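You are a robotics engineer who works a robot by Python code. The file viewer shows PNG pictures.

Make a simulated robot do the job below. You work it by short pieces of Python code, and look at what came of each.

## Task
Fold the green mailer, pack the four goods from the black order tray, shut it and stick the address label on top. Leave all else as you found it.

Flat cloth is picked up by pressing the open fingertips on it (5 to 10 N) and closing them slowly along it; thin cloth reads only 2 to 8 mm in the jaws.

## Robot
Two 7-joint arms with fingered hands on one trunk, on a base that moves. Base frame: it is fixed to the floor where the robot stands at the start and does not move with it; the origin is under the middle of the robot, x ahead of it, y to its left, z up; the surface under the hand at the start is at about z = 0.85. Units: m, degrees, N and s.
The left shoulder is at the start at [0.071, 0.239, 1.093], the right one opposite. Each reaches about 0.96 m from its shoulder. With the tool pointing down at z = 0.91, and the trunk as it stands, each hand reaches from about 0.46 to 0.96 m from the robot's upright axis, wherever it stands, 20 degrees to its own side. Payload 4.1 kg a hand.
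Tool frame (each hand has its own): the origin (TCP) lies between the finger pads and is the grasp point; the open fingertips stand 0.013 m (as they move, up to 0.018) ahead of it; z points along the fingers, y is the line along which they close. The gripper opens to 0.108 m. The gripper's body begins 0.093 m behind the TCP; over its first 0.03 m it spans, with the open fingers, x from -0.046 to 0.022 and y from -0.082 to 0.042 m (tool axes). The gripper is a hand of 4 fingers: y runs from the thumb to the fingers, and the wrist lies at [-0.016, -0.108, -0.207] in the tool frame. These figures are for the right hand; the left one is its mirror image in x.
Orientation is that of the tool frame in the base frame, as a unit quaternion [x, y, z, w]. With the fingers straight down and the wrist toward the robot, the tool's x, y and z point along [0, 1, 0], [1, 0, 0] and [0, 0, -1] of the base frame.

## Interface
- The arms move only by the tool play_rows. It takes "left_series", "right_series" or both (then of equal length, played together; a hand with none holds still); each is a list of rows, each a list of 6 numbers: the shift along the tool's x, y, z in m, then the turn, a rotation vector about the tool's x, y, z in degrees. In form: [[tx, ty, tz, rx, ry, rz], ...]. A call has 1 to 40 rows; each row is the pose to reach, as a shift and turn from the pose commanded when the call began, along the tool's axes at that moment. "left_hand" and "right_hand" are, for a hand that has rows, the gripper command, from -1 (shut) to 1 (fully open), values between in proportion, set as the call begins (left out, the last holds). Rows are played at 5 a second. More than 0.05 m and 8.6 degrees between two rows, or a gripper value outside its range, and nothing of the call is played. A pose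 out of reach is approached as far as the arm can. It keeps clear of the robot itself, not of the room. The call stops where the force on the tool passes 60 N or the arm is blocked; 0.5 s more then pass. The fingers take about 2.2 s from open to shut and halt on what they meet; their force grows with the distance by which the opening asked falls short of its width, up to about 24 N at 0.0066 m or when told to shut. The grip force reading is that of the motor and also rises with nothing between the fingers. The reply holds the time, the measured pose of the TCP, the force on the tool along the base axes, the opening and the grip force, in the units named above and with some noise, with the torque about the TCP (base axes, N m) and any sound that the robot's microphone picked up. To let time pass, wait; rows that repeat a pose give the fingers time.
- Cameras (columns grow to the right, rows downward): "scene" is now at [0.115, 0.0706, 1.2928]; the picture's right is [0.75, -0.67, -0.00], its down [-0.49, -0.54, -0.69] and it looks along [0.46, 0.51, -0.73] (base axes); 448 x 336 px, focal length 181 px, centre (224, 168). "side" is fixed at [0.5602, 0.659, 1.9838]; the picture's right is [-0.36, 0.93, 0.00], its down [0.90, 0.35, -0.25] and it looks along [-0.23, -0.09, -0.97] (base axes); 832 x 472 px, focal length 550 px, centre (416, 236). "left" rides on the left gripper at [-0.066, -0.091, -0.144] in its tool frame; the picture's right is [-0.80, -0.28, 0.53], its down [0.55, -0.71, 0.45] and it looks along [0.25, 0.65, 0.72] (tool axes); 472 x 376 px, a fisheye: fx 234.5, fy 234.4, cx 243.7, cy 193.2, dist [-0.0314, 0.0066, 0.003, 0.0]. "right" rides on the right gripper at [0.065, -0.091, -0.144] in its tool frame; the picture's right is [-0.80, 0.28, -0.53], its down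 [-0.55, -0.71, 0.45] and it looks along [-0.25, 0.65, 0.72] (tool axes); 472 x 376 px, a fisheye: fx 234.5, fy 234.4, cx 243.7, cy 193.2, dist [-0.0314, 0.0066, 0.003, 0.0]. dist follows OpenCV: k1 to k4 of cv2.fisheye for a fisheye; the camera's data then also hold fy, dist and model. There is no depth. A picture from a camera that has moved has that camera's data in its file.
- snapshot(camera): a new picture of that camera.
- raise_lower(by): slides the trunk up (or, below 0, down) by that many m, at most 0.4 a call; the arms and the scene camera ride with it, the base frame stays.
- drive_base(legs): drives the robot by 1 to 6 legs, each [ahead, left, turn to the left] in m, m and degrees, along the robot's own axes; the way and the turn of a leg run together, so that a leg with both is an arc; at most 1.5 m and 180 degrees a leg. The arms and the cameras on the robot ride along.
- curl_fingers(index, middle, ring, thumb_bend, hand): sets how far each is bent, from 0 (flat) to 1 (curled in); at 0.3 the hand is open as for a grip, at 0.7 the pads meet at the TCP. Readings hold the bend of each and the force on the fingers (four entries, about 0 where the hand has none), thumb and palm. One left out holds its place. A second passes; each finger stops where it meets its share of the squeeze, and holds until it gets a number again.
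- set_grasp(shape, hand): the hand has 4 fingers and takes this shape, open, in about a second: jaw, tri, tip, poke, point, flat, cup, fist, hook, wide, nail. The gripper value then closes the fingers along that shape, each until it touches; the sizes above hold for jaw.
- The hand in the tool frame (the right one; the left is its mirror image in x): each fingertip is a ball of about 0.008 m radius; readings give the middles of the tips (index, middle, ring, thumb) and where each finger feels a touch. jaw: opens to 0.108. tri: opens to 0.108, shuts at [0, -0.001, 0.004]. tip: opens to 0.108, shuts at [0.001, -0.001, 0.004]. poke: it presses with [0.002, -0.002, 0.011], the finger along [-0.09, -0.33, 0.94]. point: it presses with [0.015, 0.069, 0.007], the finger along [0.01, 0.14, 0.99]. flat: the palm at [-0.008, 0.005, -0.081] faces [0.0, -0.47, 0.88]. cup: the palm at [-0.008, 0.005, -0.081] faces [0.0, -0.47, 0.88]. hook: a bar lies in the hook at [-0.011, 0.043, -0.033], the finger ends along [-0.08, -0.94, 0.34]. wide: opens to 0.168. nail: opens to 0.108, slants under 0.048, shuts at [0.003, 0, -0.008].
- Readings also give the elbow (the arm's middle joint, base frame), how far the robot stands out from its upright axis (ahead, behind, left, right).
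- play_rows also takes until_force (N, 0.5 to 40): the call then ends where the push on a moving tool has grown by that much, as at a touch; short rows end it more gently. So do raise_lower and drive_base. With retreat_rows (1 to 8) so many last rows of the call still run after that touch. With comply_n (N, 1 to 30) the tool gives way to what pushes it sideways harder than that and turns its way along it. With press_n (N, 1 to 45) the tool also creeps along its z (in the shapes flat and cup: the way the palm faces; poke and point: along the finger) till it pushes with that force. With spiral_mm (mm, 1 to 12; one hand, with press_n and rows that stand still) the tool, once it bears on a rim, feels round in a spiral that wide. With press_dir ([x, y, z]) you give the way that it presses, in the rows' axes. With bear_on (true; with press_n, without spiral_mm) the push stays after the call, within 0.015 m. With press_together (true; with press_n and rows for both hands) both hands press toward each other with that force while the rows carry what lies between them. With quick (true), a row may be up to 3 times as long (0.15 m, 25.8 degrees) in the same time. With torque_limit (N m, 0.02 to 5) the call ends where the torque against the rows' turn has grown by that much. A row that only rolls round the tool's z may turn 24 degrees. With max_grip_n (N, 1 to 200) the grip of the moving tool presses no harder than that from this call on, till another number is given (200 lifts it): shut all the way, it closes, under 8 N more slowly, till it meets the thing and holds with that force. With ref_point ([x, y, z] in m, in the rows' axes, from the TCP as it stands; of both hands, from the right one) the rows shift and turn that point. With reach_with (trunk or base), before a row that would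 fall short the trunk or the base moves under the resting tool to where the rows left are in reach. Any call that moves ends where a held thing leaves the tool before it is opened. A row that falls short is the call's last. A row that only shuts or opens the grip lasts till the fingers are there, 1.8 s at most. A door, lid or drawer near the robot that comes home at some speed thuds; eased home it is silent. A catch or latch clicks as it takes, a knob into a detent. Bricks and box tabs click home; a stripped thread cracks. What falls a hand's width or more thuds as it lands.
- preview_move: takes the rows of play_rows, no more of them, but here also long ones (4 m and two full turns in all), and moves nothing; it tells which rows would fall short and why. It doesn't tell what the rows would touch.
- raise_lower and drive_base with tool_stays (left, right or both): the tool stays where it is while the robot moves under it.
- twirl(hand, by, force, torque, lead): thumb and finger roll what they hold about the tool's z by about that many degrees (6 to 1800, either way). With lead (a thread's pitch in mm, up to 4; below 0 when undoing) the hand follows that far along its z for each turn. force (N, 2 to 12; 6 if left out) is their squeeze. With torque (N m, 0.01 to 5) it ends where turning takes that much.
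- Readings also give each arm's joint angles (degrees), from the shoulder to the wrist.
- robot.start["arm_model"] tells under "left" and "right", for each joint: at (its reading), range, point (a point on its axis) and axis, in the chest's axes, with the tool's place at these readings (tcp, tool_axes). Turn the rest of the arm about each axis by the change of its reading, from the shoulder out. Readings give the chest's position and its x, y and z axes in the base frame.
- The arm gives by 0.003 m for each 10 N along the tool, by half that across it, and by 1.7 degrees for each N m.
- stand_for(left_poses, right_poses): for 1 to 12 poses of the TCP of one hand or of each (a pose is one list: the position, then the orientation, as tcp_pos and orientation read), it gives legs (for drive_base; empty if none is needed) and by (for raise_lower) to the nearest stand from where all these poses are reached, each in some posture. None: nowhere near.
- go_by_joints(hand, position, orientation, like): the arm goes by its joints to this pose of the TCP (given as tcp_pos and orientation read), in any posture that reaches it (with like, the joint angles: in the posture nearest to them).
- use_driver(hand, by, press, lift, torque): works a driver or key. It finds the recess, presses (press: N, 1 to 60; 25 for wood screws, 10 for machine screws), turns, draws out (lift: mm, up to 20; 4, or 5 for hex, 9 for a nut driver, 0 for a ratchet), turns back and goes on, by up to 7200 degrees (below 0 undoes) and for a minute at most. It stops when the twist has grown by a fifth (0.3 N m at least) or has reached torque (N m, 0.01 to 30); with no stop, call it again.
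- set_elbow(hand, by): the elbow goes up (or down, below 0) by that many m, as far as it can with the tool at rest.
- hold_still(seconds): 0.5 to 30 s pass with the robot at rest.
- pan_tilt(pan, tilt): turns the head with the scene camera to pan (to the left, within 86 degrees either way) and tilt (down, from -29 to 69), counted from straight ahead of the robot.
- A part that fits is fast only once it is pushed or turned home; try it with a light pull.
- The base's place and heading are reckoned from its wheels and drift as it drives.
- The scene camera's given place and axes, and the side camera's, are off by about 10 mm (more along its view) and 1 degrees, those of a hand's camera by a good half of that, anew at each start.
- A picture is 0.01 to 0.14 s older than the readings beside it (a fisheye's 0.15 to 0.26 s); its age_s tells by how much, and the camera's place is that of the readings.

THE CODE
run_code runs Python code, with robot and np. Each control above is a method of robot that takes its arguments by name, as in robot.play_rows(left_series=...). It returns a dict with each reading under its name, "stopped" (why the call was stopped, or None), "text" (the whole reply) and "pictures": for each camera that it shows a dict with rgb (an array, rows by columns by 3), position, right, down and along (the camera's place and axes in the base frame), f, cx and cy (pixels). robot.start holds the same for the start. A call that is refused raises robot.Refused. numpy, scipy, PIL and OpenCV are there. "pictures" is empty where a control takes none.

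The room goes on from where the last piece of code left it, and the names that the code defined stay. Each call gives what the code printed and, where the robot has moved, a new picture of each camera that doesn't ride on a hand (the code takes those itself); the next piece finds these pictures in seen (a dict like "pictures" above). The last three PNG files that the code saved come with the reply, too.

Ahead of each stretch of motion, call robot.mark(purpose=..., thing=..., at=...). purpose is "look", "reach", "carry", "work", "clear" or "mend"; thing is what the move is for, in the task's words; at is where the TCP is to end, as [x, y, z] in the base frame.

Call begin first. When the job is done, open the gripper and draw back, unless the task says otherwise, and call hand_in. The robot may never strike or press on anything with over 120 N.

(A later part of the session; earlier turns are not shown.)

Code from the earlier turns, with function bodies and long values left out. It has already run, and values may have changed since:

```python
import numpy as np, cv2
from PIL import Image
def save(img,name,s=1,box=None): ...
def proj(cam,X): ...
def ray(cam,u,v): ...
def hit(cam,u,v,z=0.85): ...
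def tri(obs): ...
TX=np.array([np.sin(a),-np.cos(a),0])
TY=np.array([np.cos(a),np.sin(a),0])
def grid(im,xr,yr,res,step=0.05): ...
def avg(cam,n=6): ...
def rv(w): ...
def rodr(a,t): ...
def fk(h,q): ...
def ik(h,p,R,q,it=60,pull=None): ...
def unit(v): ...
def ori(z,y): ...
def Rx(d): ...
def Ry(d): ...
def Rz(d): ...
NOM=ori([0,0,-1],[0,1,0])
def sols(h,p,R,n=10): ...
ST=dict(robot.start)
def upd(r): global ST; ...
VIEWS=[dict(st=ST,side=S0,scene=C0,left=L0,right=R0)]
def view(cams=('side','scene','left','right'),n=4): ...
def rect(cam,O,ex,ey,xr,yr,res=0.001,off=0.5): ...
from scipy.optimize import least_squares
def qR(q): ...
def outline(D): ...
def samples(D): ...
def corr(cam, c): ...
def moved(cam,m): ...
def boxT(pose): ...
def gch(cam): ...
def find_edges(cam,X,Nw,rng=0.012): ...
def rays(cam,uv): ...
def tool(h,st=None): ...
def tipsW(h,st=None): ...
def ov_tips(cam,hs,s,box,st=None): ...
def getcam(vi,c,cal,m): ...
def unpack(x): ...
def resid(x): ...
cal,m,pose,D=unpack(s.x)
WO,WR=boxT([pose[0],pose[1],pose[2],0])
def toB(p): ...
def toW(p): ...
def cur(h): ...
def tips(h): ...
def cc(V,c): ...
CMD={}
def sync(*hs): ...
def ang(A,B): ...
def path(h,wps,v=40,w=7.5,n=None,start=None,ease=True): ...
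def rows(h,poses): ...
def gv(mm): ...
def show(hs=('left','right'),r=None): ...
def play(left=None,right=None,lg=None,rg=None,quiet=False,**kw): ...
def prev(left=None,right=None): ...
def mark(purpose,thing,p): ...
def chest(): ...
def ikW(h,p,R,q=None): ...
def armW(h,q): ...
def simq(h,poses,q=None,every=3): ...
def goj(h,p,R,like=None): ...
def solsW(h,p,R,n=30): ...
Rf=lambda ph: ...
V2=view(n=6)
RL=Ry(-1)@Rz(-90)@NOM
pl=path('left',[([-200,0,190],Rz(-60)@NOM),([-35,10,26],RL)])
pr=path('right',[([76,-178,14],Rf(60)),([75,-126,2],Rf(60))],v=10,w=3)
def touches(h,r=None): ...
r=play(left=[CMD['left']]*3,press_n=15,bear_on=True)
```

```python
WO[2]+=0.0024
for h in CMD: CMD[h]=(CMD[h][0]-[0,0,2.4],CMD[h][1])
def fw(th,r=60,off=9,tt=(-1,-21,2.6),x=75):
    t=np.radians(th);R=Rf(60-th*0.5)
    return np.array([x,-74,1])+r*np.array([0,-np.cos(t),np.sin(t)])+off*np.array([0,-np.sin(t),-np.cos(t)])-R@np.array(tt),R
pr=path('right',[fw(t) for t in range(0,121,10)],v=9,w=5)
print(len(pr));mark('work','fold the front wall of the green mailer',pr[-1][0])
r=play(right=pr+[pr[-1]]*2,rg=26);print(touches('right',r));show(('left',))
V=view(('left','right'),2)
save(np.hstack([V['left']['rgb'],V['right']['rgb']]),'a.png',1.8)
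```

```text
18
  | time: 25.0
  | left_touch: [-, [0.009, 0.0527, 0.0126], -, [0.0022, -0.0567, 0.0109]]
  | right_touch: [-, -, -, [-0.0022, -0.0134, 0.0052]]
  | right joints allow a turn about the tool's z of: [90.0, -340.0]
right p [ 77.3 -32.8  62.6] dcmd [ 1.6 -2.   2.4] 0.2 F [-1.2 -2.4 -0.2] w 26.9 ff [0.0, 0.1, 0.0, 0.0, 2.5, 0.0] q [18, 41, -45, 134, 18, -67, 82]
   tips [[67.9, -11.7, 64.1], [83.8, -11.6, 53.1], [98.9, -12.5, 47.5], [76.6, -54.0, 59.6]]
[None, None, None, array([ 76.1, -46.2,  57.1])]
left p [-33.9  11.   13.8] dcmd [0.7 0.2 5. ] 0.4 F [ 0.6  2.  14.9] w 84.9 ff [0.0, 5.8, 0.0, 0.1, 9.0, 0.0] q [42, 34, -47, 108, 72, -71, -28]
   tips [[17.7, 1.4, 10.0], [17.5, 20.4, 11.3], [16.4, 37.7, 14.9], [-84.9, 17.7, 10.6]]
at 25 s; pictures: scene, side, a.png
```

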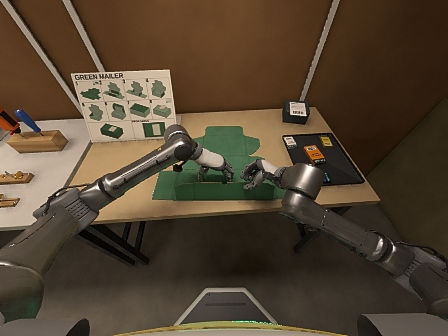

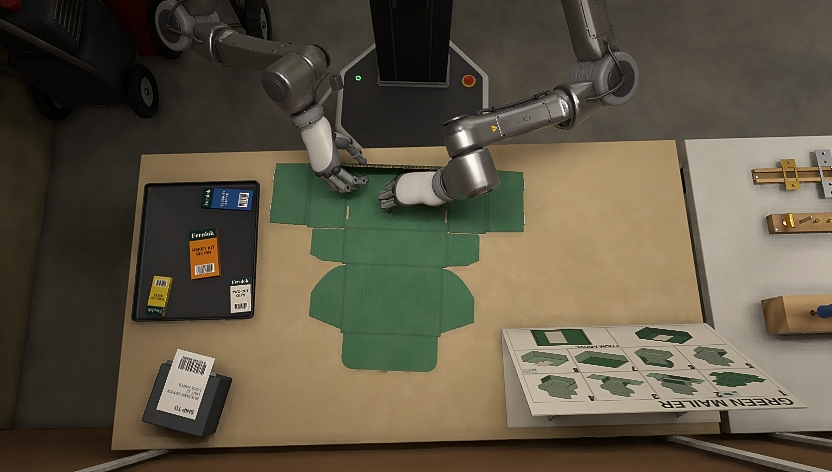

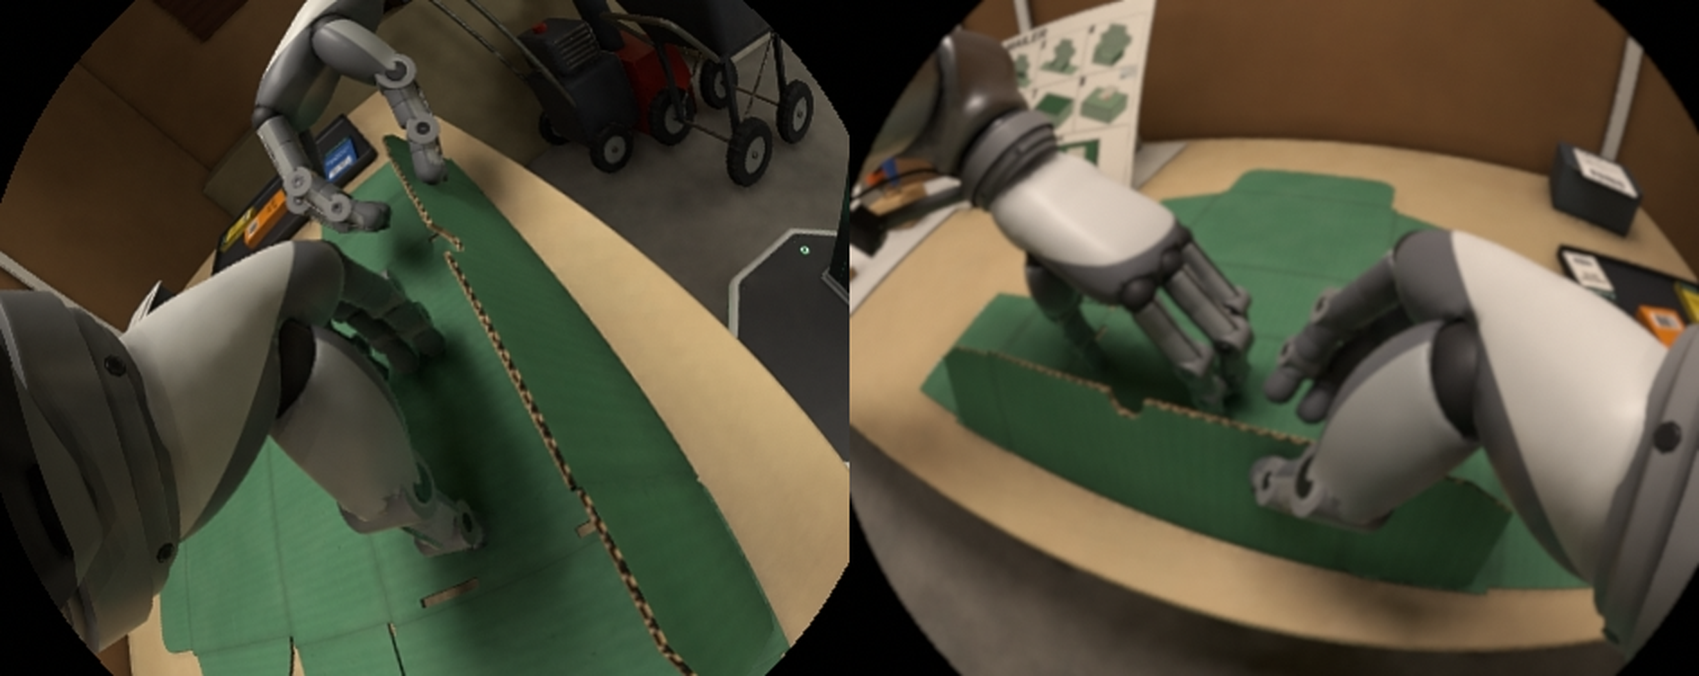

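```python
def panels(D=None):
    g=type('o',(),D or DM)
    # name: parent, hinge point, hinge direction (flat coordinates; positive folds up), polygon
    yb=g.b;yl=yb+g.hb;yf=yl+g.lid;x1=g.a+g.ho;x2=x1+g.sp;x3=x2+g.hi;Pn={}
    Pn['base']=(None,None,None,[(-g.a,-yb),(g.a,-yb),(g.a,yb),(-g.a,yb)])
    Pn['F']=('base',(0,-yb),(-1,0),[(-g.ae,-yb),(g.ae,-yb),(g.ae,-yb-g.hf),(10,-yb-g.hf),(7,-yb-g.hf+7),(0,-yb-g.hf+10),(-7,-yb-g.hf+7),(-10,-yb-g.hf),(-g.ae,-yb-g.hf)])
    Pn['B']=('base',(0,yb),(1,0),[(-g.ae,yb),(g.ae,yb),(g.ae,yl),(-g.ae,yl)])
    Pn['L']=('B',(0,yl),(1,0),[(-g.al,yl),(g.al,yl),(g.al,yf),(-g.al,yf)])
    arc=[(g.af-g.rf+g.rf*np.cos(t),yf+g.lf-g.rf+g.rf*np.sin(t)) for t in np.linspace(0,np.pi/2,5)]
    Pn['T']=('L',(0,yf),(1,0),[(-g.af,yf),(g.af,yf)]+arc+[(-x,y) for x,y in arc[::-1]])
    for s,n in((1,'r'),(-1,'l')):
        for t,w in((-1,'F'),(1,'B')):
            Pn['e'+w+n]=(w,(s*g.ae,0),(0,-s),[(s*x,t*(yb+y)) for x,y in[(g.ae,g.e0),(g.ae+g.le,g.e0),(g.ae+g.le,g.e3),(g.ae+g.ec,g.e2),(g.ae,g.e1)]])
        Pn['w'+n]=('L',(s*g.al,0),(0,-s),[(s*(g.al+x),yl+y) for x,y in[(0,3),(12,5.5),(26,12.5),(40,25),(54,42),(g.lw,g.w1),(g.lw,g.w2),(0,g.w3)]])
        Pn['o'+n]=('base',(s*g.a,0),(0,-s),[(s*g.a,-g.bo),(s*x1,-g.bo),(s*x1,g.bo),(s*g.a,g.bo)])
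        Pn['s'+n]=('o'+n,(s*x1,0),(0,-s),[(s*x1,-g.bi-2),(s*x2,-g.bi-2),(s*x2,g.bi+2),(s*x1,g.bi+2)])
        Pn['i'+n]=('s'+n,(s*x2,0),(0,-s),[(s*x2,-g.bi-2),(s*x3,-g.bi),(s*x3,g.bi),(s*x2,g.bi+2)])
    return Pn
DM=dict(D);DM.update(le=70,lw=68.3,lf=71.2,hi=78,af=96.7,bi=68.5,e1=75.5,e2=72.2,e3=59.3,hf=77.7)
PN=panels()
BS=dict(x=0,y=0,yaw=0,z=0,pitch=0,roll=0,**{k:0. for k in PN if k!='base'})
def frames(S):
    T={'base':(Rz(S['yaw'])@Rx(S['pitch'])@Ry(S['roll']),np.array([S['x'],S['y'],0.8+S['z']]))}
    for k,(par,hp,hd,poly) in PN.items():
        if par is None: continue
        R,t=T[par];hp=np.array([*hp,0.]);Rh=rodr(np.array([*hd,0.]),np.radians(S[k]));T[k]=(R@Rh,t+R@(hp-Rh@hp))
    return T
def pt(k,x,y,z=0,S=None):
    R,t=frames(S or BS)[k];return R@np.array([x,y,z],float)+t
def wire(S):
    T=frames(S);out={}
    for k,v in PN.items():
        R,t=T[k];out[k]=np.c_[np.array(v[3]),np.zeros(len(v[3]))]@R.T+t
    return out
def overlay(cam,S=None,s=3,box=None,keys=None,gam=0.75,pts=None,col=(255,60,255)):
    H,W=cam['rgb'].shape[:2];box=box or(0,0,W,H)
    im=np.array(Image.fromarray(cam['rgb']).crop(box).resize((int((box[2]-box[0])*s),int((box[3]-box[1])*s)),Image.BICUBIC))
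    im=np.clip(255*(im/255.)**gam,0,255).astype(np.uint8)
    for k,Pq in wire(S or BS).items():
        if keys is not None and k not in keys: continue
        Q=np.vstack([np.linspace(a,b,10) for a,b in zip(Pq,np.roll(Pq,-1,0))]);uv=(proj(cam,toB(Q))-box[:2])*s
        if np.isfinite(uv).all() and abs(uv).max()<2e4: cv2.polylines(im,[np.round(uv*16).astype(np.int32)],True,col,1,cv2.LINE_AA,4)
    for q in (pts if pts is not None else []):
        uv=(proj(cam,toB(q))-box[:2])*s
        if np.isfinite(uv).all(): cv2.drawMarker(im,tuple(int(x) for x in uv),(255,255,0),0,9,1)
    return im
def fitflat(V,cams,names=None,S=None,rngs=(0.012,0.008)):
    """pose of the blank from the edges of the panels that still lie flat"""
    S=S or BS;Pp,Nn=samples(D);x=np.array([S['x'],S['y'],S['yaw']],float);Pm=Pp*1000
    ok=np.zeros(len(Pp),bool)
    for nm in names:
        ok|={'lid':Pm[:,1]>152,'eB':(Pm[:,1]>76)&(Pm[:,1]<152),'r':(abs(Pm[:,1])<76)&(Pm[:,0]>0),'l':(abs(Pm[:,1])<76)&(Pm[:,0]<0)}[nm]
    Pm=Pm[ok];Nn=Nn[ok]
    for rng in rngs:
        R=Rz(x[2]);X=np.c_[Pm,0*Pm[:,0]+1]@R.T+[x[0],x[1],0];Hs=[];I=[]
        for c in cams:
            cam=cc(V,c)
            for i,uv in find_edges(cam,toB(X),np.c_[Nn,0*Nn[:,0]]@R.T@WR.T,rng): Hs.append(toW(hit(cam,*uv,0.85+(pose[3]/1000))));I.append(i)
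        Hs=np.array(Hs)
        s=least_squares(lambda x:((((Hs-[x[0],x[1],0])@Rz(x[2]))[:,:2]-Pm[I])*Nn[I]).sum(1),x,loss='soft_l1');x=s.x
    print('flat fit',cams,len(I),x.round(2),np.median(abs(s.fun)).round(2));return x
pr=path('right',[fw(t) for t in (110,100,90,80,72)],v=9,w=5)
mark('clear','front wall of the green mailer',pr[-1][0])
r=play(right=pr)
V=view(n=3)
for c in('side','scene','right'): x=fitflat(V,[c],['lid','eB','r','l'])
```

```text
| time: 27.1
  | left_touch: [-, [0.0091, 0.052, 0.0131], -, [0.0021, -0.0572, 0.0115]]
  | right_touch: [-, -, -, [-0.0012, -0.0125, 0.0037]]
  | right joints allow a turn about the tool's z of: [80.0, -320.0]
right p [ 79.5 -83.5  67.9] dcmd [ 3.8 -0.5  1.6] 0.5 F [ 0.2 -1.2  0. ] w 27.0 ff [0.0, 0.0, 0.0, 0.0, 0.6, 0.0] q [-2, 35, -47, 136, -18, -48, 76]
   tips [[70.2, -64.9, 78.0], [86.0, -60.4, 67.9], [101.1, -59.0, 62.4], [78.7, -101.6, 56.5]]
flat fit ['side'] 141 [1.02 1.61 0.82] 0.22
flat fit ['scene'] 43 [0.69 1.3  0.77] 0.36
flat fit ['right'] 16 [-12.55   6.     0.47] 0.75
at 27 s; pictures: scene, side
```

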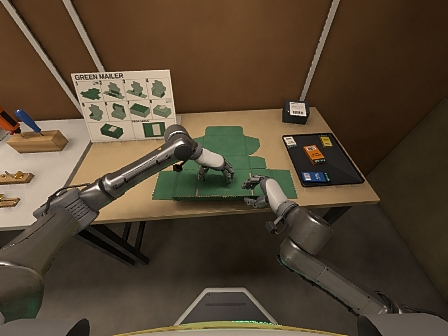

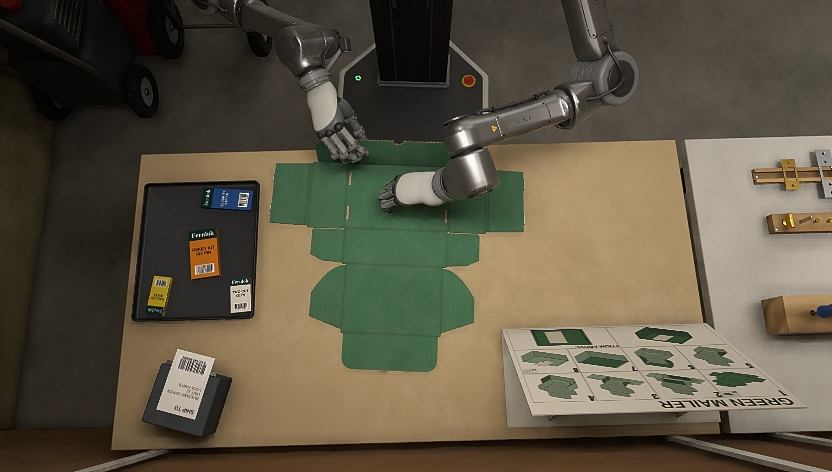

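```python
BS.update(x=1.0,y=1.6,yaw=0.8)
def fw(th,r=60,off=9,w=26,x=75,ph=None):
    t=np.radians(th);R=Rf(max(60-th*0.5,0) if ph is None else ph);tt=np.array([-1-w/40,-8-w/2,2.6])
    return np.array([x,-71.4,1])+r*np.array([0,-np.cos(t),np.sin(t)])+off*np.array([0,-np.sin(t),-np.cos(t)])-R@tt,R
pr=path('right',[fw(t,w=w) for t,w in ((85,38),(100,50),(115,56),(128,56),(141,56))],v=10,w=5)
mark('work','crease the front wall of the green mailer',pr[-1][0])
r=play(right=pr,rg=56);print(touches('right',r))
r=upd(robot.hold_still(seconds=2));show(r=r);print(touches('right',r),touches('left',r))
V=view(('left','right'),1)
save(np.hstack([overlay(cc(V,c),dict(BS,F=140),1.8) for c in('left','right')]),'a.png')
```

```text
| time: 29.6
  | left_touch: [-, [0.009, 0.0513, 0.0131], -, [0.0017, -0.056, 0.0103]]
  | right_touch: [-, -, -, [-0.0062, -0.031, 0.0073]]
  | right joints allow a turn about the tool's z of: [90.0, -300.0]
right p [76.8  4.5 51. ] dcmd [ 2.3 -1.1  1.7] 0.3 F [-1.  -4.5  1.2] w 55.5 ff [0.0, 0.1, 0.0, 0.1, 4.1, 0.0] q [21, 40, -44, 127, 21, -63, 81]
   tips [[67.4, 39.1, 52.5], [83.6, 39.9, 42.0], [99.0, 40.5, 35.1], [78.4, -31.8, 46.8]]
[None, None, None, array([ 77.6, -26.6,  41.5])]
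  | time: 31.6
  | left_touch: [-, [0.0084, 0.0508, 0.0133], -, [0.0028, -0.0566, 0.0114]]
  | right_touch: [-, -, -, [-0.0057, -0.0314, 0.0068]]
left p [-33.6  10.4  12.5] dcmd [ 1.  -0.4  3.7] 0.3 F [ 0.2  1.4 13.5] w 84.6 ff [0.0, 4.5, 0.0, 0.0, 9.8, 0.0] q [42, 34, -47, 108, 72, -71, -28]
   tips [[18.0, 0.8, 8.5], [16.5, 20.9, 9.0], [16.7, 37.1, 13.4], [-84.5, 16.7, 9.3]]
right p [77.1  4.5 51.2] dcmd [ 2.6 -1.1  1.9] 0.4 F [-0.7 -5.3  0.6] w 55.1 ff [0.0, 0.0, 0.0, 0.0, 4.3, 0.0] q [21, 40, -44, 127, 21, -63, 81]
   tips [[67.8, 39.1, 52.7], [84.0, 39.9, 42.2], [99.4, 40.4, 35.3], [78.6, -31.8, 47.0]]
[None, None, None, array([ 77.7, -27. ,  42.5])] [None, array([17.4, 18.8,  0. ]), None, array([-90. ,  13.4,   0.3])]
at 32 s; pictures: scene, side, a.png
```

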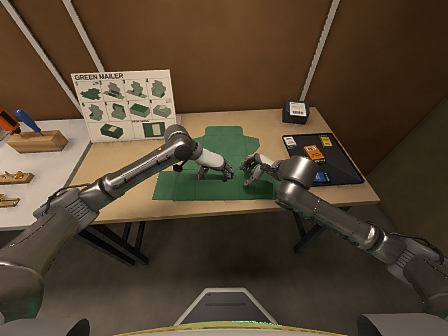

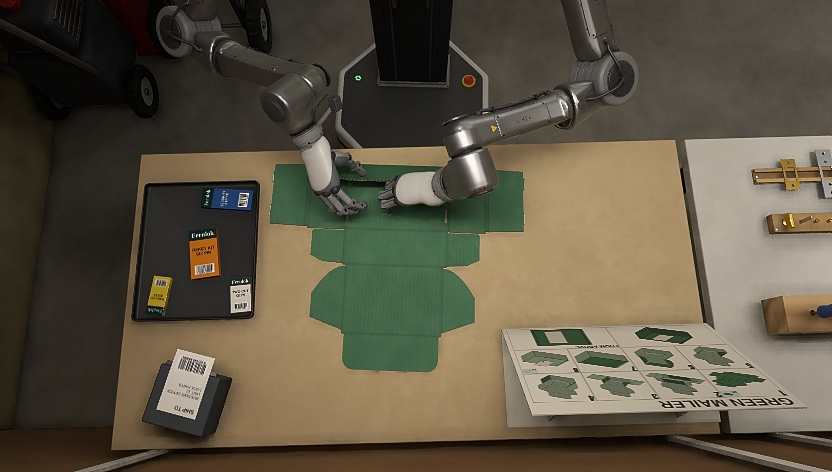

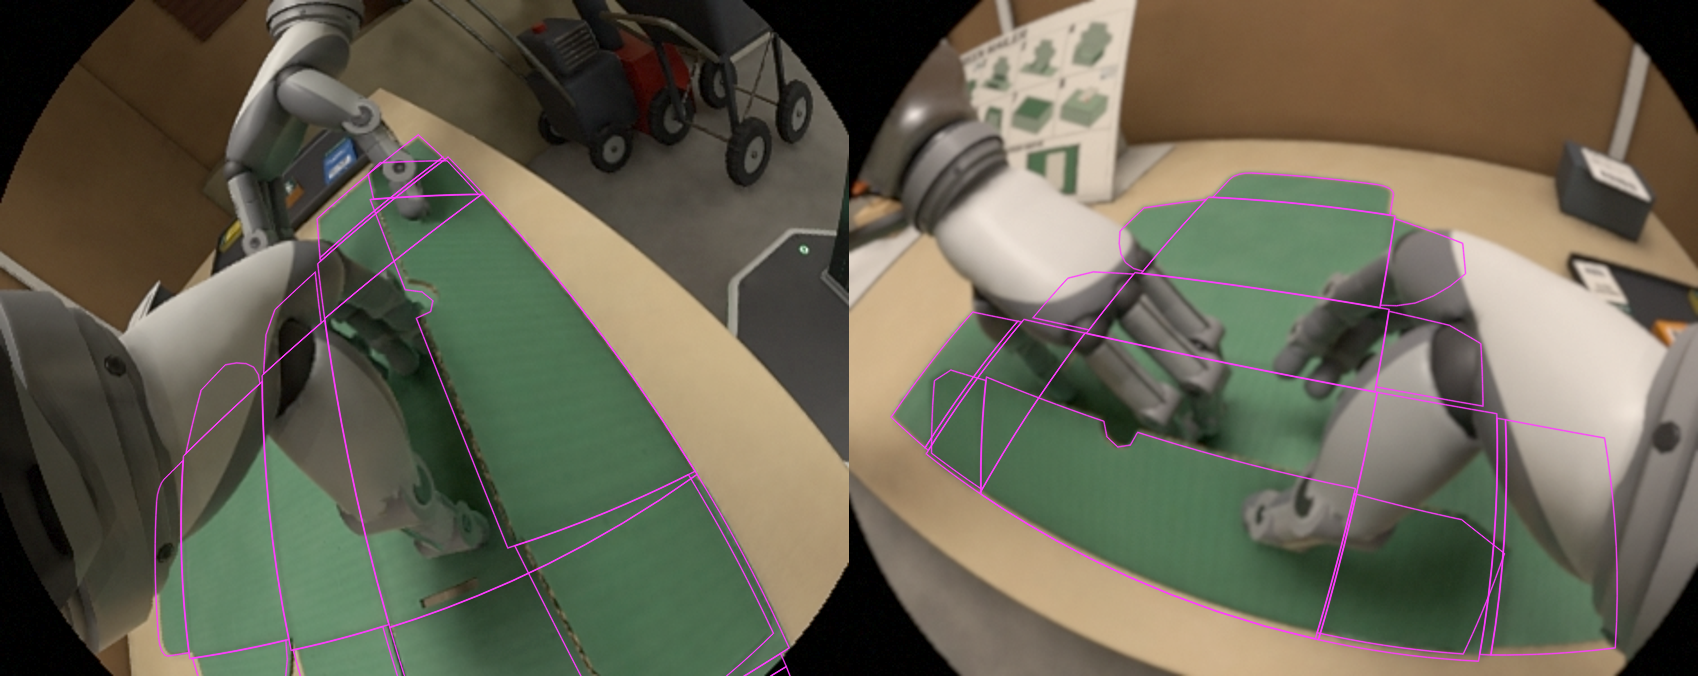

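```python
pr=path('right',[fw(115,w=66),fw(92,w=80,ph=10),fw(66,w=100,ph=20,r=66)],v=16,w=5)
mark('clear','front wall of the green mailer',pr[-1][0])
r=play(right=pr,rg=100)
V=view(n=2)
x=fitflat(V,['side'],['lid','eB','r','l']);BS.update(x=x[0],y=x[1],yaw=x[2])
im=overlay(cc(V,'left'),dict(BS,F=70),2.5,keys=['F','base'])
for a_,col in((60,(255,255,0)),(80,(0,255,255))):
    im2=overlay(cc(V,'left'),dict(BS,F=a_),2.5,keys=['F'],col=col);im0=overlay(cc(V,'left'),BS,2.5,keys=[]);mk=(im2!=im0).any(2);im[mk]=im2[mk]
save(im,'a.png')
```

```text
| time: 34.2
  | left_touch: [-, [0.0082, 0.0509, 0.0129], -, [0.0018, -0.0572, 0.0113]]
  | right joints allow a turn about the tool's z of: [70.0, -320.0]
right p [ 75.9 -53.   82.4] dcmd [2.3 0.4 1. ] 0.7 F [0.3 0.  0.2] w 101.0 ff [0.0, 0.0, 0.0, 0.0, 0.0, 0.0] q [7, 37, -47, 136, -9, -55, 78]
   tips [[67.4, 1.2, 103.4], [81.8, 4.3, 93.6], [99.2, 7.1, 86.0], [79.7, -104.6, 56.5]]
flat fit ['side'] 141 [1.15 2.21 1.11] 0.21
at 34 s; pictures: scene, side, a.png
```

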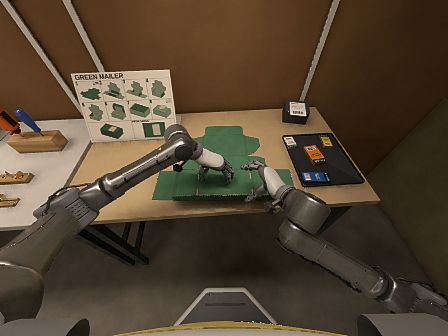

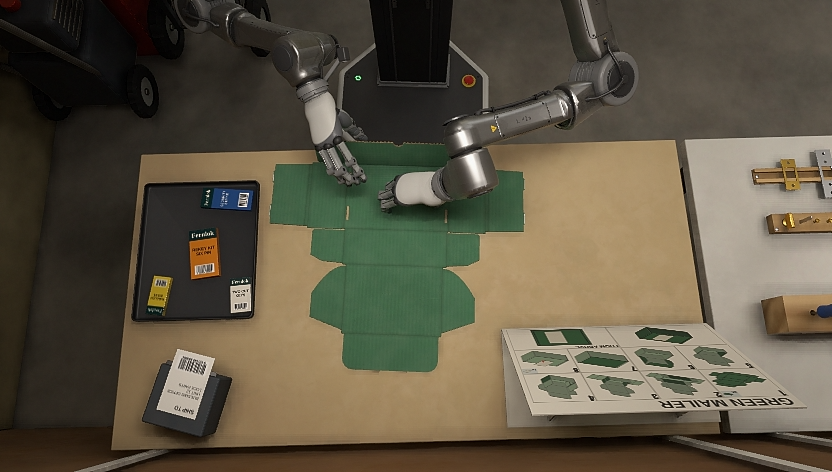

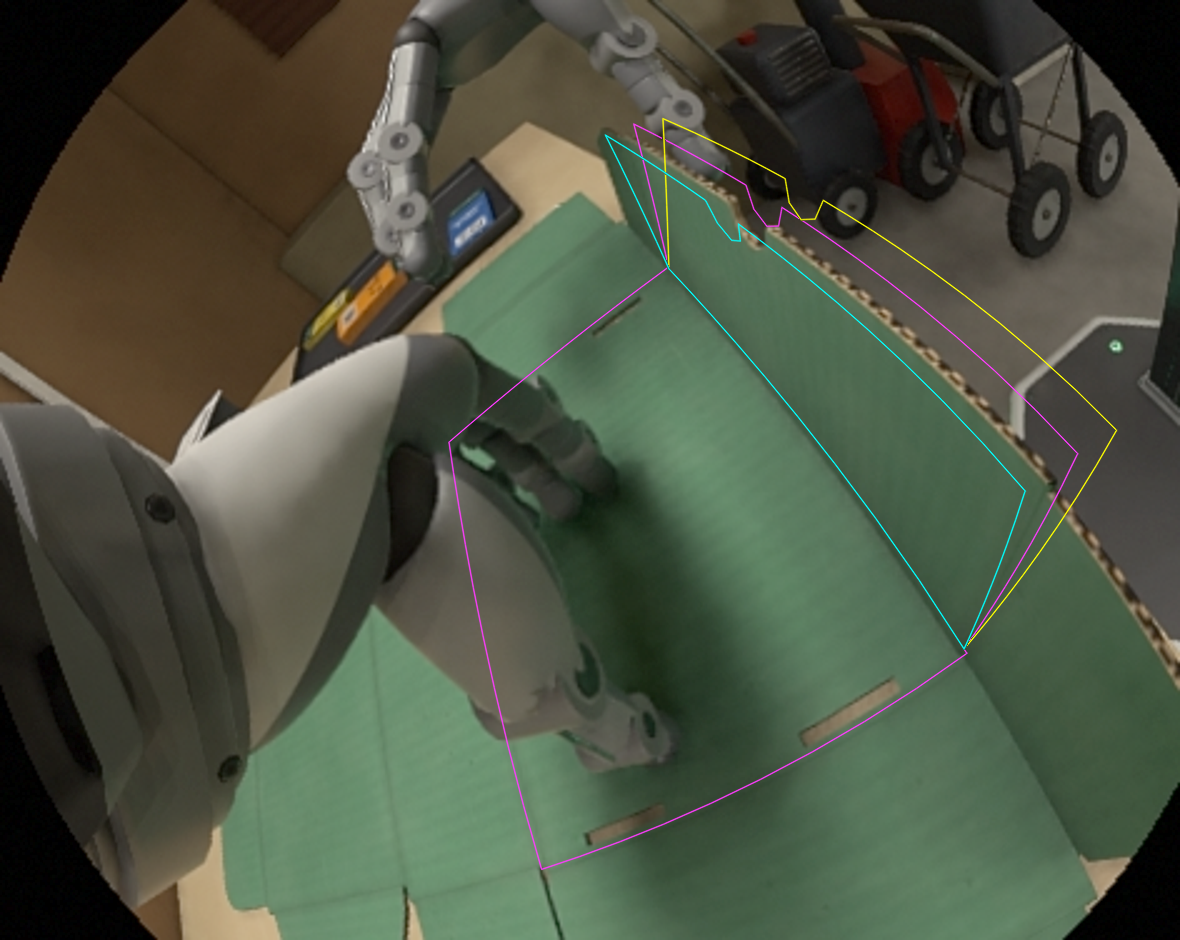

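```python
BS['F']=76
def in_tool(cam,h,st,u,v,x):
    p,R=tool(h,st);o=R.T@(cam['position']-p);d=R.T@ray(cam,u,v);return ((o+d*(x/1000-o[0])/d[0])*1000).round(1)
cam=cc(V,'left')
for n,(u,v),x in(('mcp',(417,36),13),('pip',(400,140),18),('dip',(406,209),16),('tip',(420,255),9),('midpip',(366,170),-2),('th_mcp',(636,40),6),('th_ip',(681,107),3),('th_tip',(708,158),-5),('th_base',(590,-5),0)):
    print(n,in_tool(cam,'right',V['st'],u/2.5,v/2.5,x))
print(ST['right_fingertips'])
V3=VIEWS[3];cam=cc(V3,'left');print(V3['st']['right_fingertips'])
for n,(u,v),x in(('mcp',(272,105),13),('pip',(298,182),18),('dip',(338,207),16),('tip',(376,215),9),('th_mcp',(398,70),8),('th_ip',(423,127),6),('th_tip',(432,168),-1),('th_base',(340,40),3)):
    print(n,in_tool(cam,'right',V3['st'],u/1.8,v/1.8,x))
save(np.hstack([overlay(cc(V3,'left'),BS,6,(125,0,265,140),keys=[]),overlay(cc(V,'left'),BS,6,(125,0,305,140),keys=[])]),'a.png')
save(np.hstack([overlay(cc(V,'side'),BS,6,(290,90,510,230),keys=[])]),'b.png')
```

```text
mcp [ 13.   28.7 -82.4]
pip [ 18.   47.1 -36.9]
dip [ 16.   53.5 -10.8]
tip [ 9.  55.6  5.8]
midpip [ -2.   66.2 -40.4]
th_mcp [  6.  -50.  -51.8]
th_ip [  3.  -56.  -18.1]
th_tip [ -5.  -60.8   3.8]
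th_base [  0.  -42.9 -83.8]
[[0.008, 0.058, 0.0042], [-0.0097, 0.0576, 0.0045], [-0.0286, 0.0578, 0.0013], [-0.0072, -0.0574, 0.003]]
[[0.0086, 0.0211, 0.0041], [-0.0107, 0.0212, 0.0041], [-0.0263, 0.0203, 0.0001], [-0.0012, -0.0212, 0.0028]]
mcp [ 13.   24.1 -84.2]
pip [ 18.   38.2 -33.8]
dip [16.  29.9 -8.3]
tip [ 9.  18.   7.3]
th_mcp [  8.  -41.  -51.2]
th_ip [  6.  -30.9 -15.8]
th_tip [ -1.  -20.6   4.4]
th_base [  3.  -28.9 -93.5]
at 34 s; pictures: a.png, b.png
```

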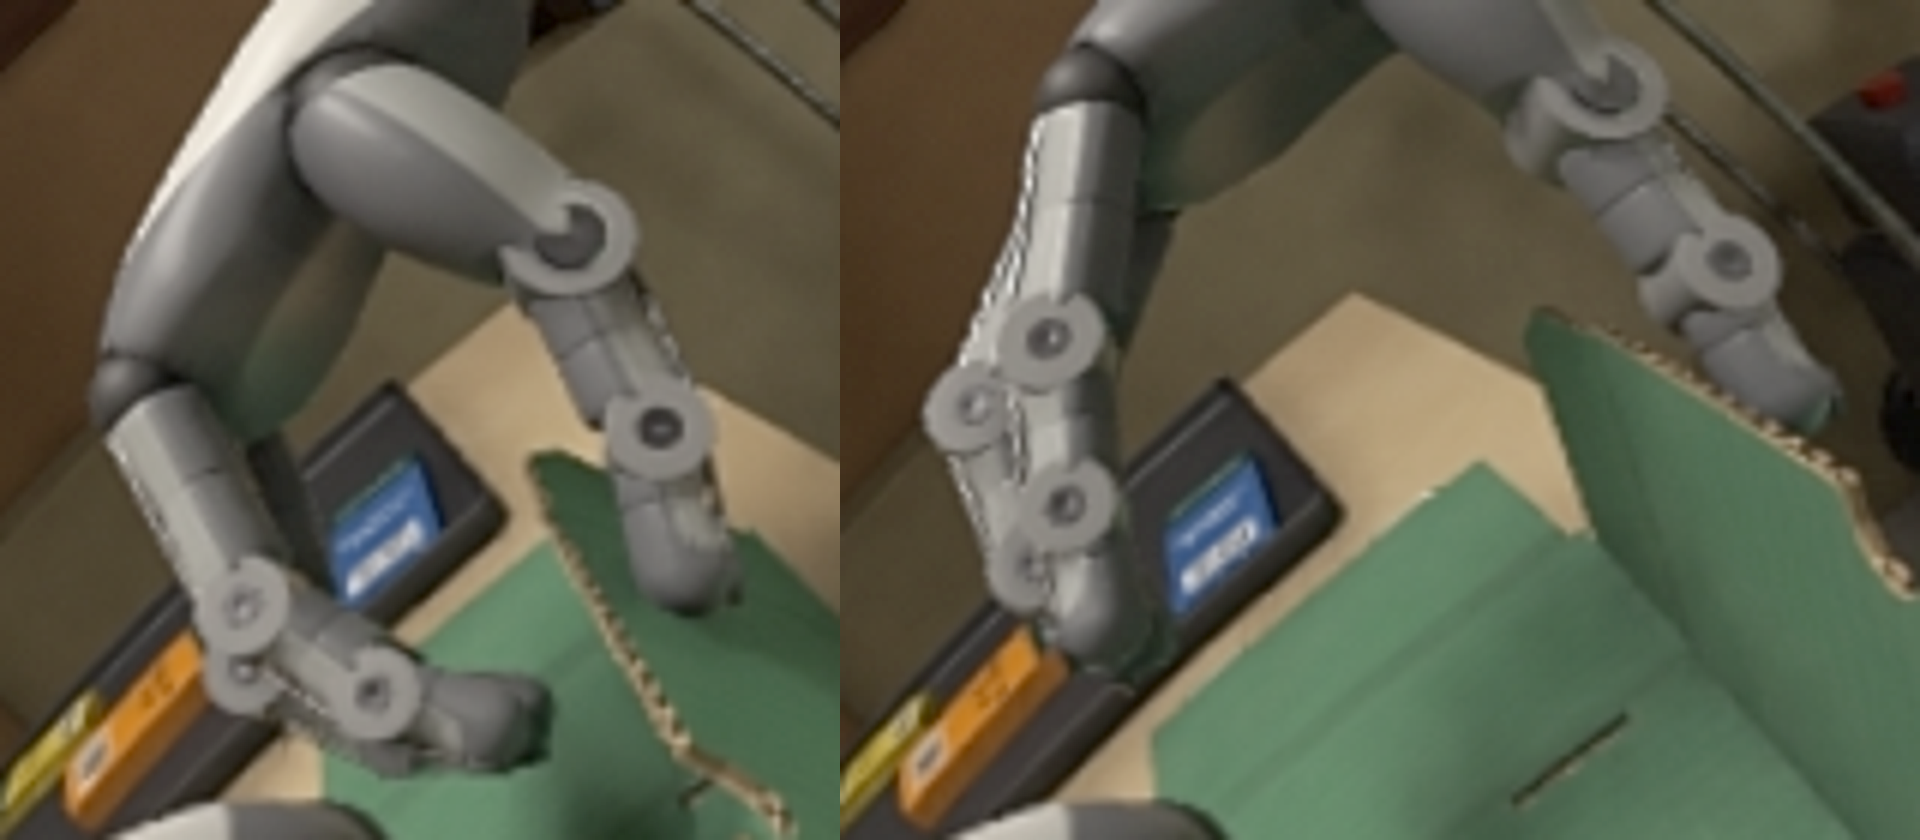

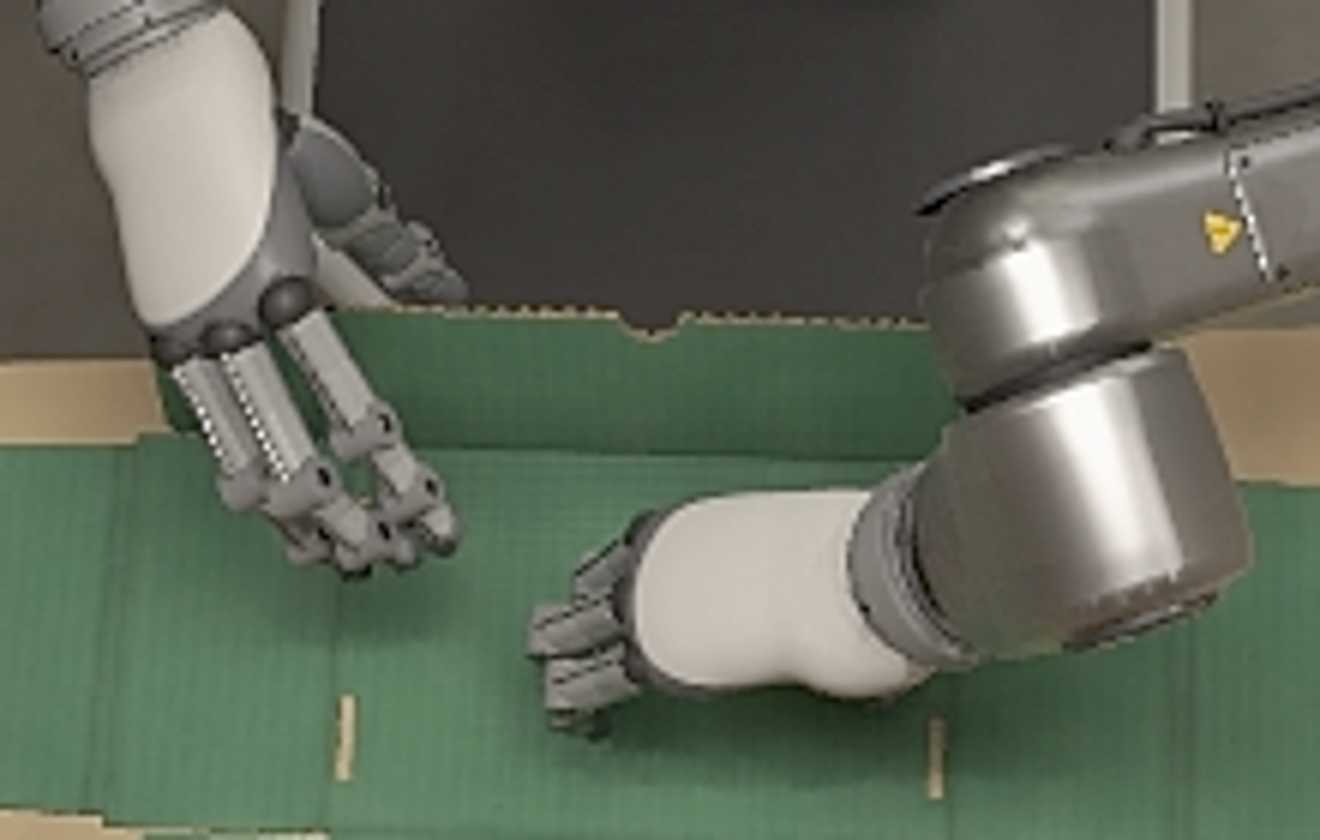

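```python
def handpts(h,w):
    """balls (x,y,z,r) in the tool frame, jaw shape, and their names"""
    f=(w-26)/74.;L=lambda a,b:np.array(a,float)+f*(np.array(b,float)-a);y=8+w/2
    ch={'idx':[((13,28,-84),11),(L((10,41,-36),(10,49,-38)),10),(L((9,33,-11),(9,55,-12)),9),((8.6,y,4),8)],
        'mid':[((-11,35,-85),11),(L((-10,50,-33),(-10,66,-41)),10),(L((-10,37,-8),(-10,66,-13)),9),((-10,y,4),8)],
        'rng':[((-37,28,-88),11),(L((-32,41,-39),(-32,49,-41)),10),(L((-29,33,-14),(-29,55,-15)),9),((-27.5,y,0),8)],
        'thb':[((3,-28,-95),17),(L((0,-37,-54),(-2,-46,-54)),13),(L((-1,-30,-17),(-5,-54,-18)),10),((0.5-w/15,-y,2.6),8)]}
    for i,x in enumerate((6,-13,-32)): ch['palm%d'%i]=[((x,20,-92),17),((x,-15,-114),19),((-16+(x+13)*.6,-48,-138),24)]
    ch['wrist']=[((-16,-68,-154),38),((-16,-108,-207),48)]
    ch['cam']=[((20,-75,-163),8),((70,-98,-155),8)];ch['cam2']=[((68,-96,-150),20),((70,-100,-156),20)]
    B=[];N=[]
    for k,c in ch.items():
        for j,((a,ra),(b,rb)) in enumerate(zip(c,c[1:])):
            a=np.array(a,float);b=np.array(b,float);n=max(2,int(np.linalg.norm(b-a)/7))
            for t in np.linspace(0,1,n+1)[(1 if j else 0):]: B.append([*(a+t*(b-a)),ra+t*(rb-ra)]);N.append(k+str(j) if not(k in('idx','mid','rng','thb') and j==2 and t==1) else k+'T')
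    B=np.array(B)
    if h=='left': B[:,0]*=-1
    return B,N
def handW(h,p,R,w):
    B,N=handpts(h,w);return np.asarray(p,float)+B[:,:3]@R.T,B[:,3],N
def tipT(h,w,k):
    B,N=handpts(h,w);return B[N.index(k+'T'),:3]
def pdist(X,k,T):
    R,t=T[k];Q=(X-t)@R;poly=np.array(PN[k][3],float);a=poly;b=np.roll(poly,-1,0);d=b-a
    tt=np.clip(((Q[:,None,:2]-a)*d).sum(2)/(d*d).sum(1),0,1);de=np.linalg.norm(Q[:,None,:2]-(a+tt[...,None]*d),axis=2).min(1)
    ins=np.array([cv2.pointPolygonTest(poly.astype(np.float32),(float(x),float(y)),False)>=0 for x,y in Q[:,:2]])
    return np.hypot(np.where(ins,0,de),Q[:,2])-0.8
def ontable(X):
    Bq=toB(X);return (Bq@TY>0.278)&(Bq@TX<0.21)
def clear(h,p,R,w,S=None,lim=6,skip=()):
    X,r,N=handW(h,p,R,w);T=frames(S or BS);out=[]
    for k in PN:
        if k in skip: continue
        d=pdist(X,k,T)-r;i=d.argmin()
        if d[i]<lim: out.append('%s:%s %.0f'%(k,N[i],d[i]))
    Bq=toB(X);dy=np.maximum(0,(0.278-Bq@TY)*1000);d=np.where(dy>0,np.hypot(dy,np.maximum(X[:,2],0)),X[:,2])-r;i=d.argmin()
    if d[i]<lim: out.append('table:%s %.0f'%(N[i],d[i]))
    return out
def hh(a,b):
    Xa,ra,Na=handW('left',*a);Xb,rb,Nb=handW('right',*b);d=np.linalg.norm(Xa[:,None]-Xb[None],axis=2)-ra[:,None]-rb[None];i,j=np.unravel_index(d.argmin(),d.shape);return '%s-%s %.0f'%(Na[i],Nb[j],d[i,j])
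def draw(S,hands,sc=1.0,c=(0,30,90),size=(560,420)):
    ims=[]
    for A in(np.array([[1,0,0],[0,-1,0],[0,0,1.]]),np.array([[1,0,0],[0,0,-1],[0,-1,0.]]),np.array([[0,1,0],[0,0,-1],[1,0,0.]])):
        im=np.full((size[1],size[0],3),255,np.uint8);f=lambda X:((np.asarray(X)-c)@A.T)[...,:2]*sc+[size[0]/2,size[1]/2]
        for (h,p,R,w) in hands:
            X,r,N=handW(h,p,R,w)
            for i in np.argsort(X@A[2]):
                u=f(X[i]);col={'t':(230,170,120),'i':(150,150,240),'c':(90,90,90)}.get(N[i][0],(190,190,190));cv2.circle(im,(int(u[0]),int(u[1])),int(r[i]*sc),col,-1,cv2.LINE_AA);cv2.circle(im,(int(u[0]),int(u[1])),int(r[i]*sc),(130,130,130),1,cv2.LINE_AA)
        for k,Q in wire(S).items(): cv2.polylines(im,[np.round(f(Q)).astype(np.int32)],True,(0,130,0),1,cv2.LINE_AA)
        e=toW(np.array([x*TX+0.278*TY+[0,0,WO[2]] for x in(-.9,.2)]+[.2*TX+.88*TY+[0,0,WO[2]]]));cv2.polylines(im,[np.round(f(e)).astype(np.int32)],False,(160,110,40),1)
        ims.append(im)
    return np.hstack(ims)
# left hand from the left, fingers under the back wall
def RLb(psi,tilt): return Ry(tilt)@ori([1,0,0],[0,np.cos(np.radians(psi)),-np.sin(np.radians(psi))])
for psi,tilt,p in((70,5,[-100,105,75]),(45,10,[-100,70,70]),(0,20,[-100,25,50]),(-25,25,[-100,-10,50])):
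    print(psi,[q.round().astype(int).tolist() for q in solsW('left',p,RLb(psi,tilt),14)[:3]])
print(simq('left',path('left',[([-130,10,130],Rz(-45)@NOM),([-230,60,110],RLb(35,30)),([-220,105,75],RLb(70,5)),([-100,105,75],RLb(70,5))]),every=4))
```

```text
70 [[34, 37, -28, 74, -88, 65, -91], [65, 57, -98, 83, -18, 27, -123], [58, 57, -73, 99, 110, -31, 109]]
45 [[24, 39, -25, 88, -96, 51, -106], [29, 46, -37, 88, -87, 41, -105], [31, 49, -44, 88, -83, 36, -106]]
0 [[21, 52, -52, 111, 33, -7, 92], [21, 52, -52, 111, 34, -7, 92], [19, 50, -49, 112, 43, -10, 82]]
-25 [[14, 48, -48, 101, -14, 16, 111], [17, 51, -52, 104, 2, 13, 97], [18, 53, -55, 107, 16, 11, 84]]
0 [41, 35, -45, 110, 71, -71, -24] elbow [-404. -214.  173.] 
4 [38, 43, -37, 125, 59, -77, 10] elbow [-455. -238.  194.] 
8 [32, 45, -28, 127, 56, -80, 31] elbow [-474. -271.  181.] 
12 [25, 45, -18, 122, 61, -78, 47] elbow [-482. -307.  160.] 
16 [20, 42, -10, 118, 62, -78, 66] elbow [-472. -331.  136.] 
20 [19, 37, -6, 112, 64, -79, 85] elbow [-449. -333.  115.] 
24 [26, 33, -4, 94, 77, -85, 95] elbow [-422. -289.  120.] 
28 [27, 24, -11, 97, 71, -82, 108] elbow [-368. -274.   99.] 
29 [28, 23, -12, 97, 70, -82, 109] elbow [-362. -272.   97.] 
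[ 27.62498884  23.44841572 -11.60900441  97.40645854  69.64977178
 -82.01578677 109.24671863]
at 34 s; pictures: none, as the robot has not moved
```

```python
def fwi(th,w=40,r=60,x=70):
    t=np.radians(th);R=Rf(52-th*0.45);u=np.array([0,-np.cos(t),np.sin(t)]);n=np.array([0,np.sin(t),np.cos(t)])
    T=np.array([R@tipT('right',w,k) for k in('idx','mid','rng')])
    return np.array([x,-70.5,1])+u*(r-T[1]@u)+n*(8.8-(T@n).min()),R
for th in(76,60,45,30,15,6):
    p,R=fwi(th);print(th,p.round(),clear('right',p,R,40,dict(BS,F=th),10),(np.array([p+R@tipT('right',40,k) for k in('idx','mid','rng','thb')])).round().tolist())
def arch(g,S=None):
    S=dict(S or BS);S.update(pitch=g,z=74*np.sin(np.radians(g)),y=S['y']-74*(1-np.cos(np.radians(g))));return S
SA=dict(arch(20),B=-20,L=-10,F=26,ol=-4)
def lpose(tip,psi,tilt,w,k='mid'):
    R=RLb(psi,tilt);return np.array(tip,float)-R@tipT('left',w,k),R
for x in(-205,-170,-140,-100):
    p,R=lpose([x,125,24],72,8,90);print(x,p.round(),clear('left',p,R,90,SA,10))
save(draw(SA,[('left',p,R,90),('right',*fwi(6),40)],0.8,(-40,20,80)),'a.png')
simq('right',[fwi(t) for t in(76,60,45,30,15,6)],every=1)
```

```text
76 [  70. -105.   62.] ['F:idxT 0', 'eFr:rng1 9'] [[61.0, -79.0, 72.0], [76.0, -76.0, 62.0], [93.0, -74.0, 55.0], [70.0, -131.0, 50.0]]
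60 [  70. -122.   54.] ['F:rngT -0'] [[61.0, -97.0, 67.0], [76.0, -92.0, 58.0], [93.0, -90.0, 52.0], [70.0, -146.0, 39.0]]
45 [  70. -134.   44.] ['F:rngT -0'] [[61.0, -111.0, 60.0], [76.0, -106.0, 51.0], [93.0, -102.0, 45.0], [70.0, -156.0, 26.0]]
30 [  70. -144.   30.] ['F:rngT -0'] [[61.0, -123.0, 49.0], [76.0, -117.0, 41.0], [93.0, -113.0, 35.0], [70.0, -164.0, 10.0]]
15 [  70. -151.   15.] ['F:rngT 0'] [[61.0, -133.0, 36.0], [76.0, -125.0, 28.0], [93.0, -121.0, 24.0], [70.0, -169.0, -8.0]]
6 [  70. -154.    5.] ['F:rngT 0'] [[61.0, -137.0, 27.0], [76.0, -129.0, 20.0], [93.0, -124.0, 15.0], [70.0, -170.0, -19.0]]
-205 [-202.  118.   78.] ['table:mid1 9']
-170 [-167.  118.   78.] ['table:mid1 9']
-140 [-137.  118.   78.] ['eBl:idx1 8', 'table:mid1 9']
-100 [-97. 118.  78.] ['B:idx1 9', 'eBl:mid0 -9', 'wl:idx1 6', 'table:mid1 9']
0 [0, 36, -50, 139, -14, -55, 78] elbow [ 455. -447.   67.] 
1 [-7, 34, -50, 136, -26, -45, 77] elbow [ 446. -498.   61.] 
2 [-15, 31, -47, 131, -37, -33, 78] elbow [ 427. -549.   58.] 
3 [-23, 24, -40, 125, -48, -17, 80] elbow [ 386. -605.   55.] 
4 [-31, 12, -30, 118, -58, 4, 78] elbow [ 302. -659.   55.] 
5 [-35, 4, -24, 114, -58, 16, 72] elbow [ 249. -674.   59.]
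at 34 s; pictures: a.png
```

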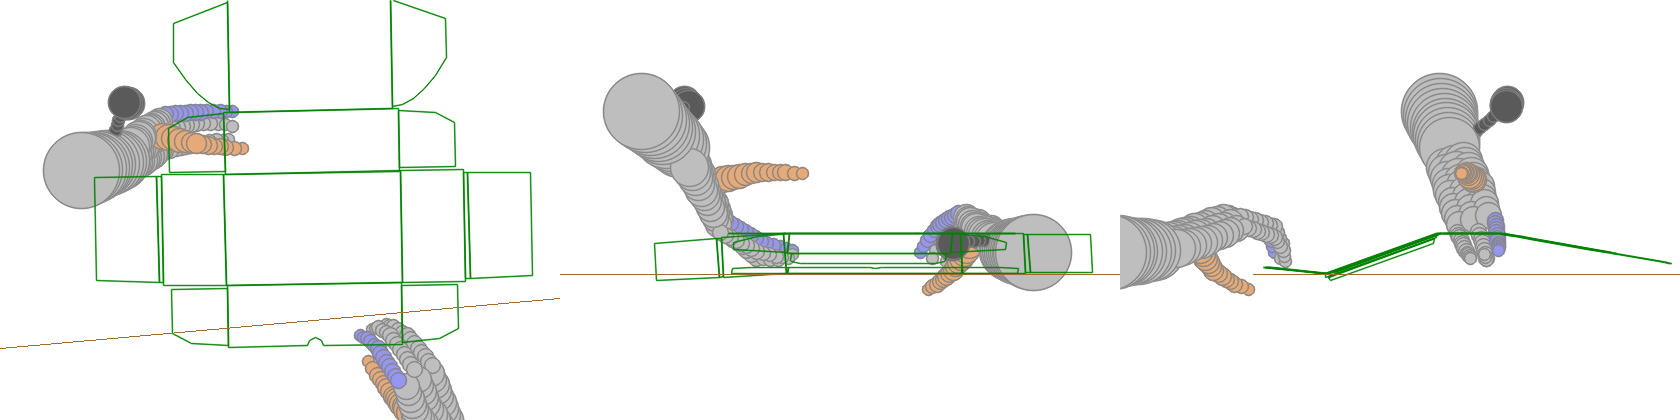

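```python
pr=path('right',[fwi(t) for t in(76,60,45,33)],v=14,w=5)
mark('work','press the front wall down to tip up the back of the green mailer',fwi(8)[0])
r=play(right=pr,rg=40);print(touches('right',r))
pl=path('left',[([-40,12,60],RL),([-130,30,150],Rz(-55)@NOM),([-230,80,135],RLb(35,30)),([-205,118,95],RLb(72,8))],v=35,w=8)
pr=path('right',[fwi(t) for t in(25,15,8)],n=10)
print(len(pl))
for p,R in pl[::2]: print(p.round(),clear('left',p,R,90,SA,10))
prev(left=pl,right=pr)
```

```text
| time: 36.7
  | left_touch: [-, [0.0084, 0.0516, 0.0137], -, [0.0018, -0.0567, 0.0109]]
  | right_touch: [-, -, [-0.028, 0.023, 0.0015], -]
  | right joints allow a turn about the tool's z of: [50.0, -320.0]
right p [  70.5 -142.1   36.1] dcmd [0.5 0.4 2.8] 0.5 F [0.9 1.4 1.6] w 40.3 ff [0.1, 0.2, 1.1, 0.1, 0.0, 0.0] q [-22, 26, -41, 127, -45, -20, 78]
   tips [[60.7, -121.6, 54.0], [75.9, -113.8, 45.5], [92.2, -110.1, 41.6], [70.1, -161.9, 16.1]]
[None, None, array([  92.6, -113.4,   36.5]), None]
26
[-35.  11.  28.] ['base:thb2 -8']
[-54.  15.  90.] []
[-102.   23.  137.] []
[-137.   32.  150.] []
[-160.   40.  149.] []
[-181.   46.  148.] []
[-200.   53.  146.] []
[-214.   60.  144.] []
[-225.   68.  140.] []
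[-230.   77.  136.] []
[-228.   88.  129.] []
[-219.  102.  114.] []
[-207.  116.   98.] []
every row is in reach
left fingertips at the last pose, as now bent (base frame): [[0.296, 0.721, 0.896], [0.279, 0.716, 0.89], [0.262, 0.716, 0.886], [0.257, 0.697, 0.987]]
right fingertips at the last pose, as now bent (base frame): [[0.115, 0.38, 0.881], [0.128, 0.369, 0.875], [0.138, 0.354, 0.872], [0.087, 0.361, 0.837]]
at 37 s; pictures: scene, side
```

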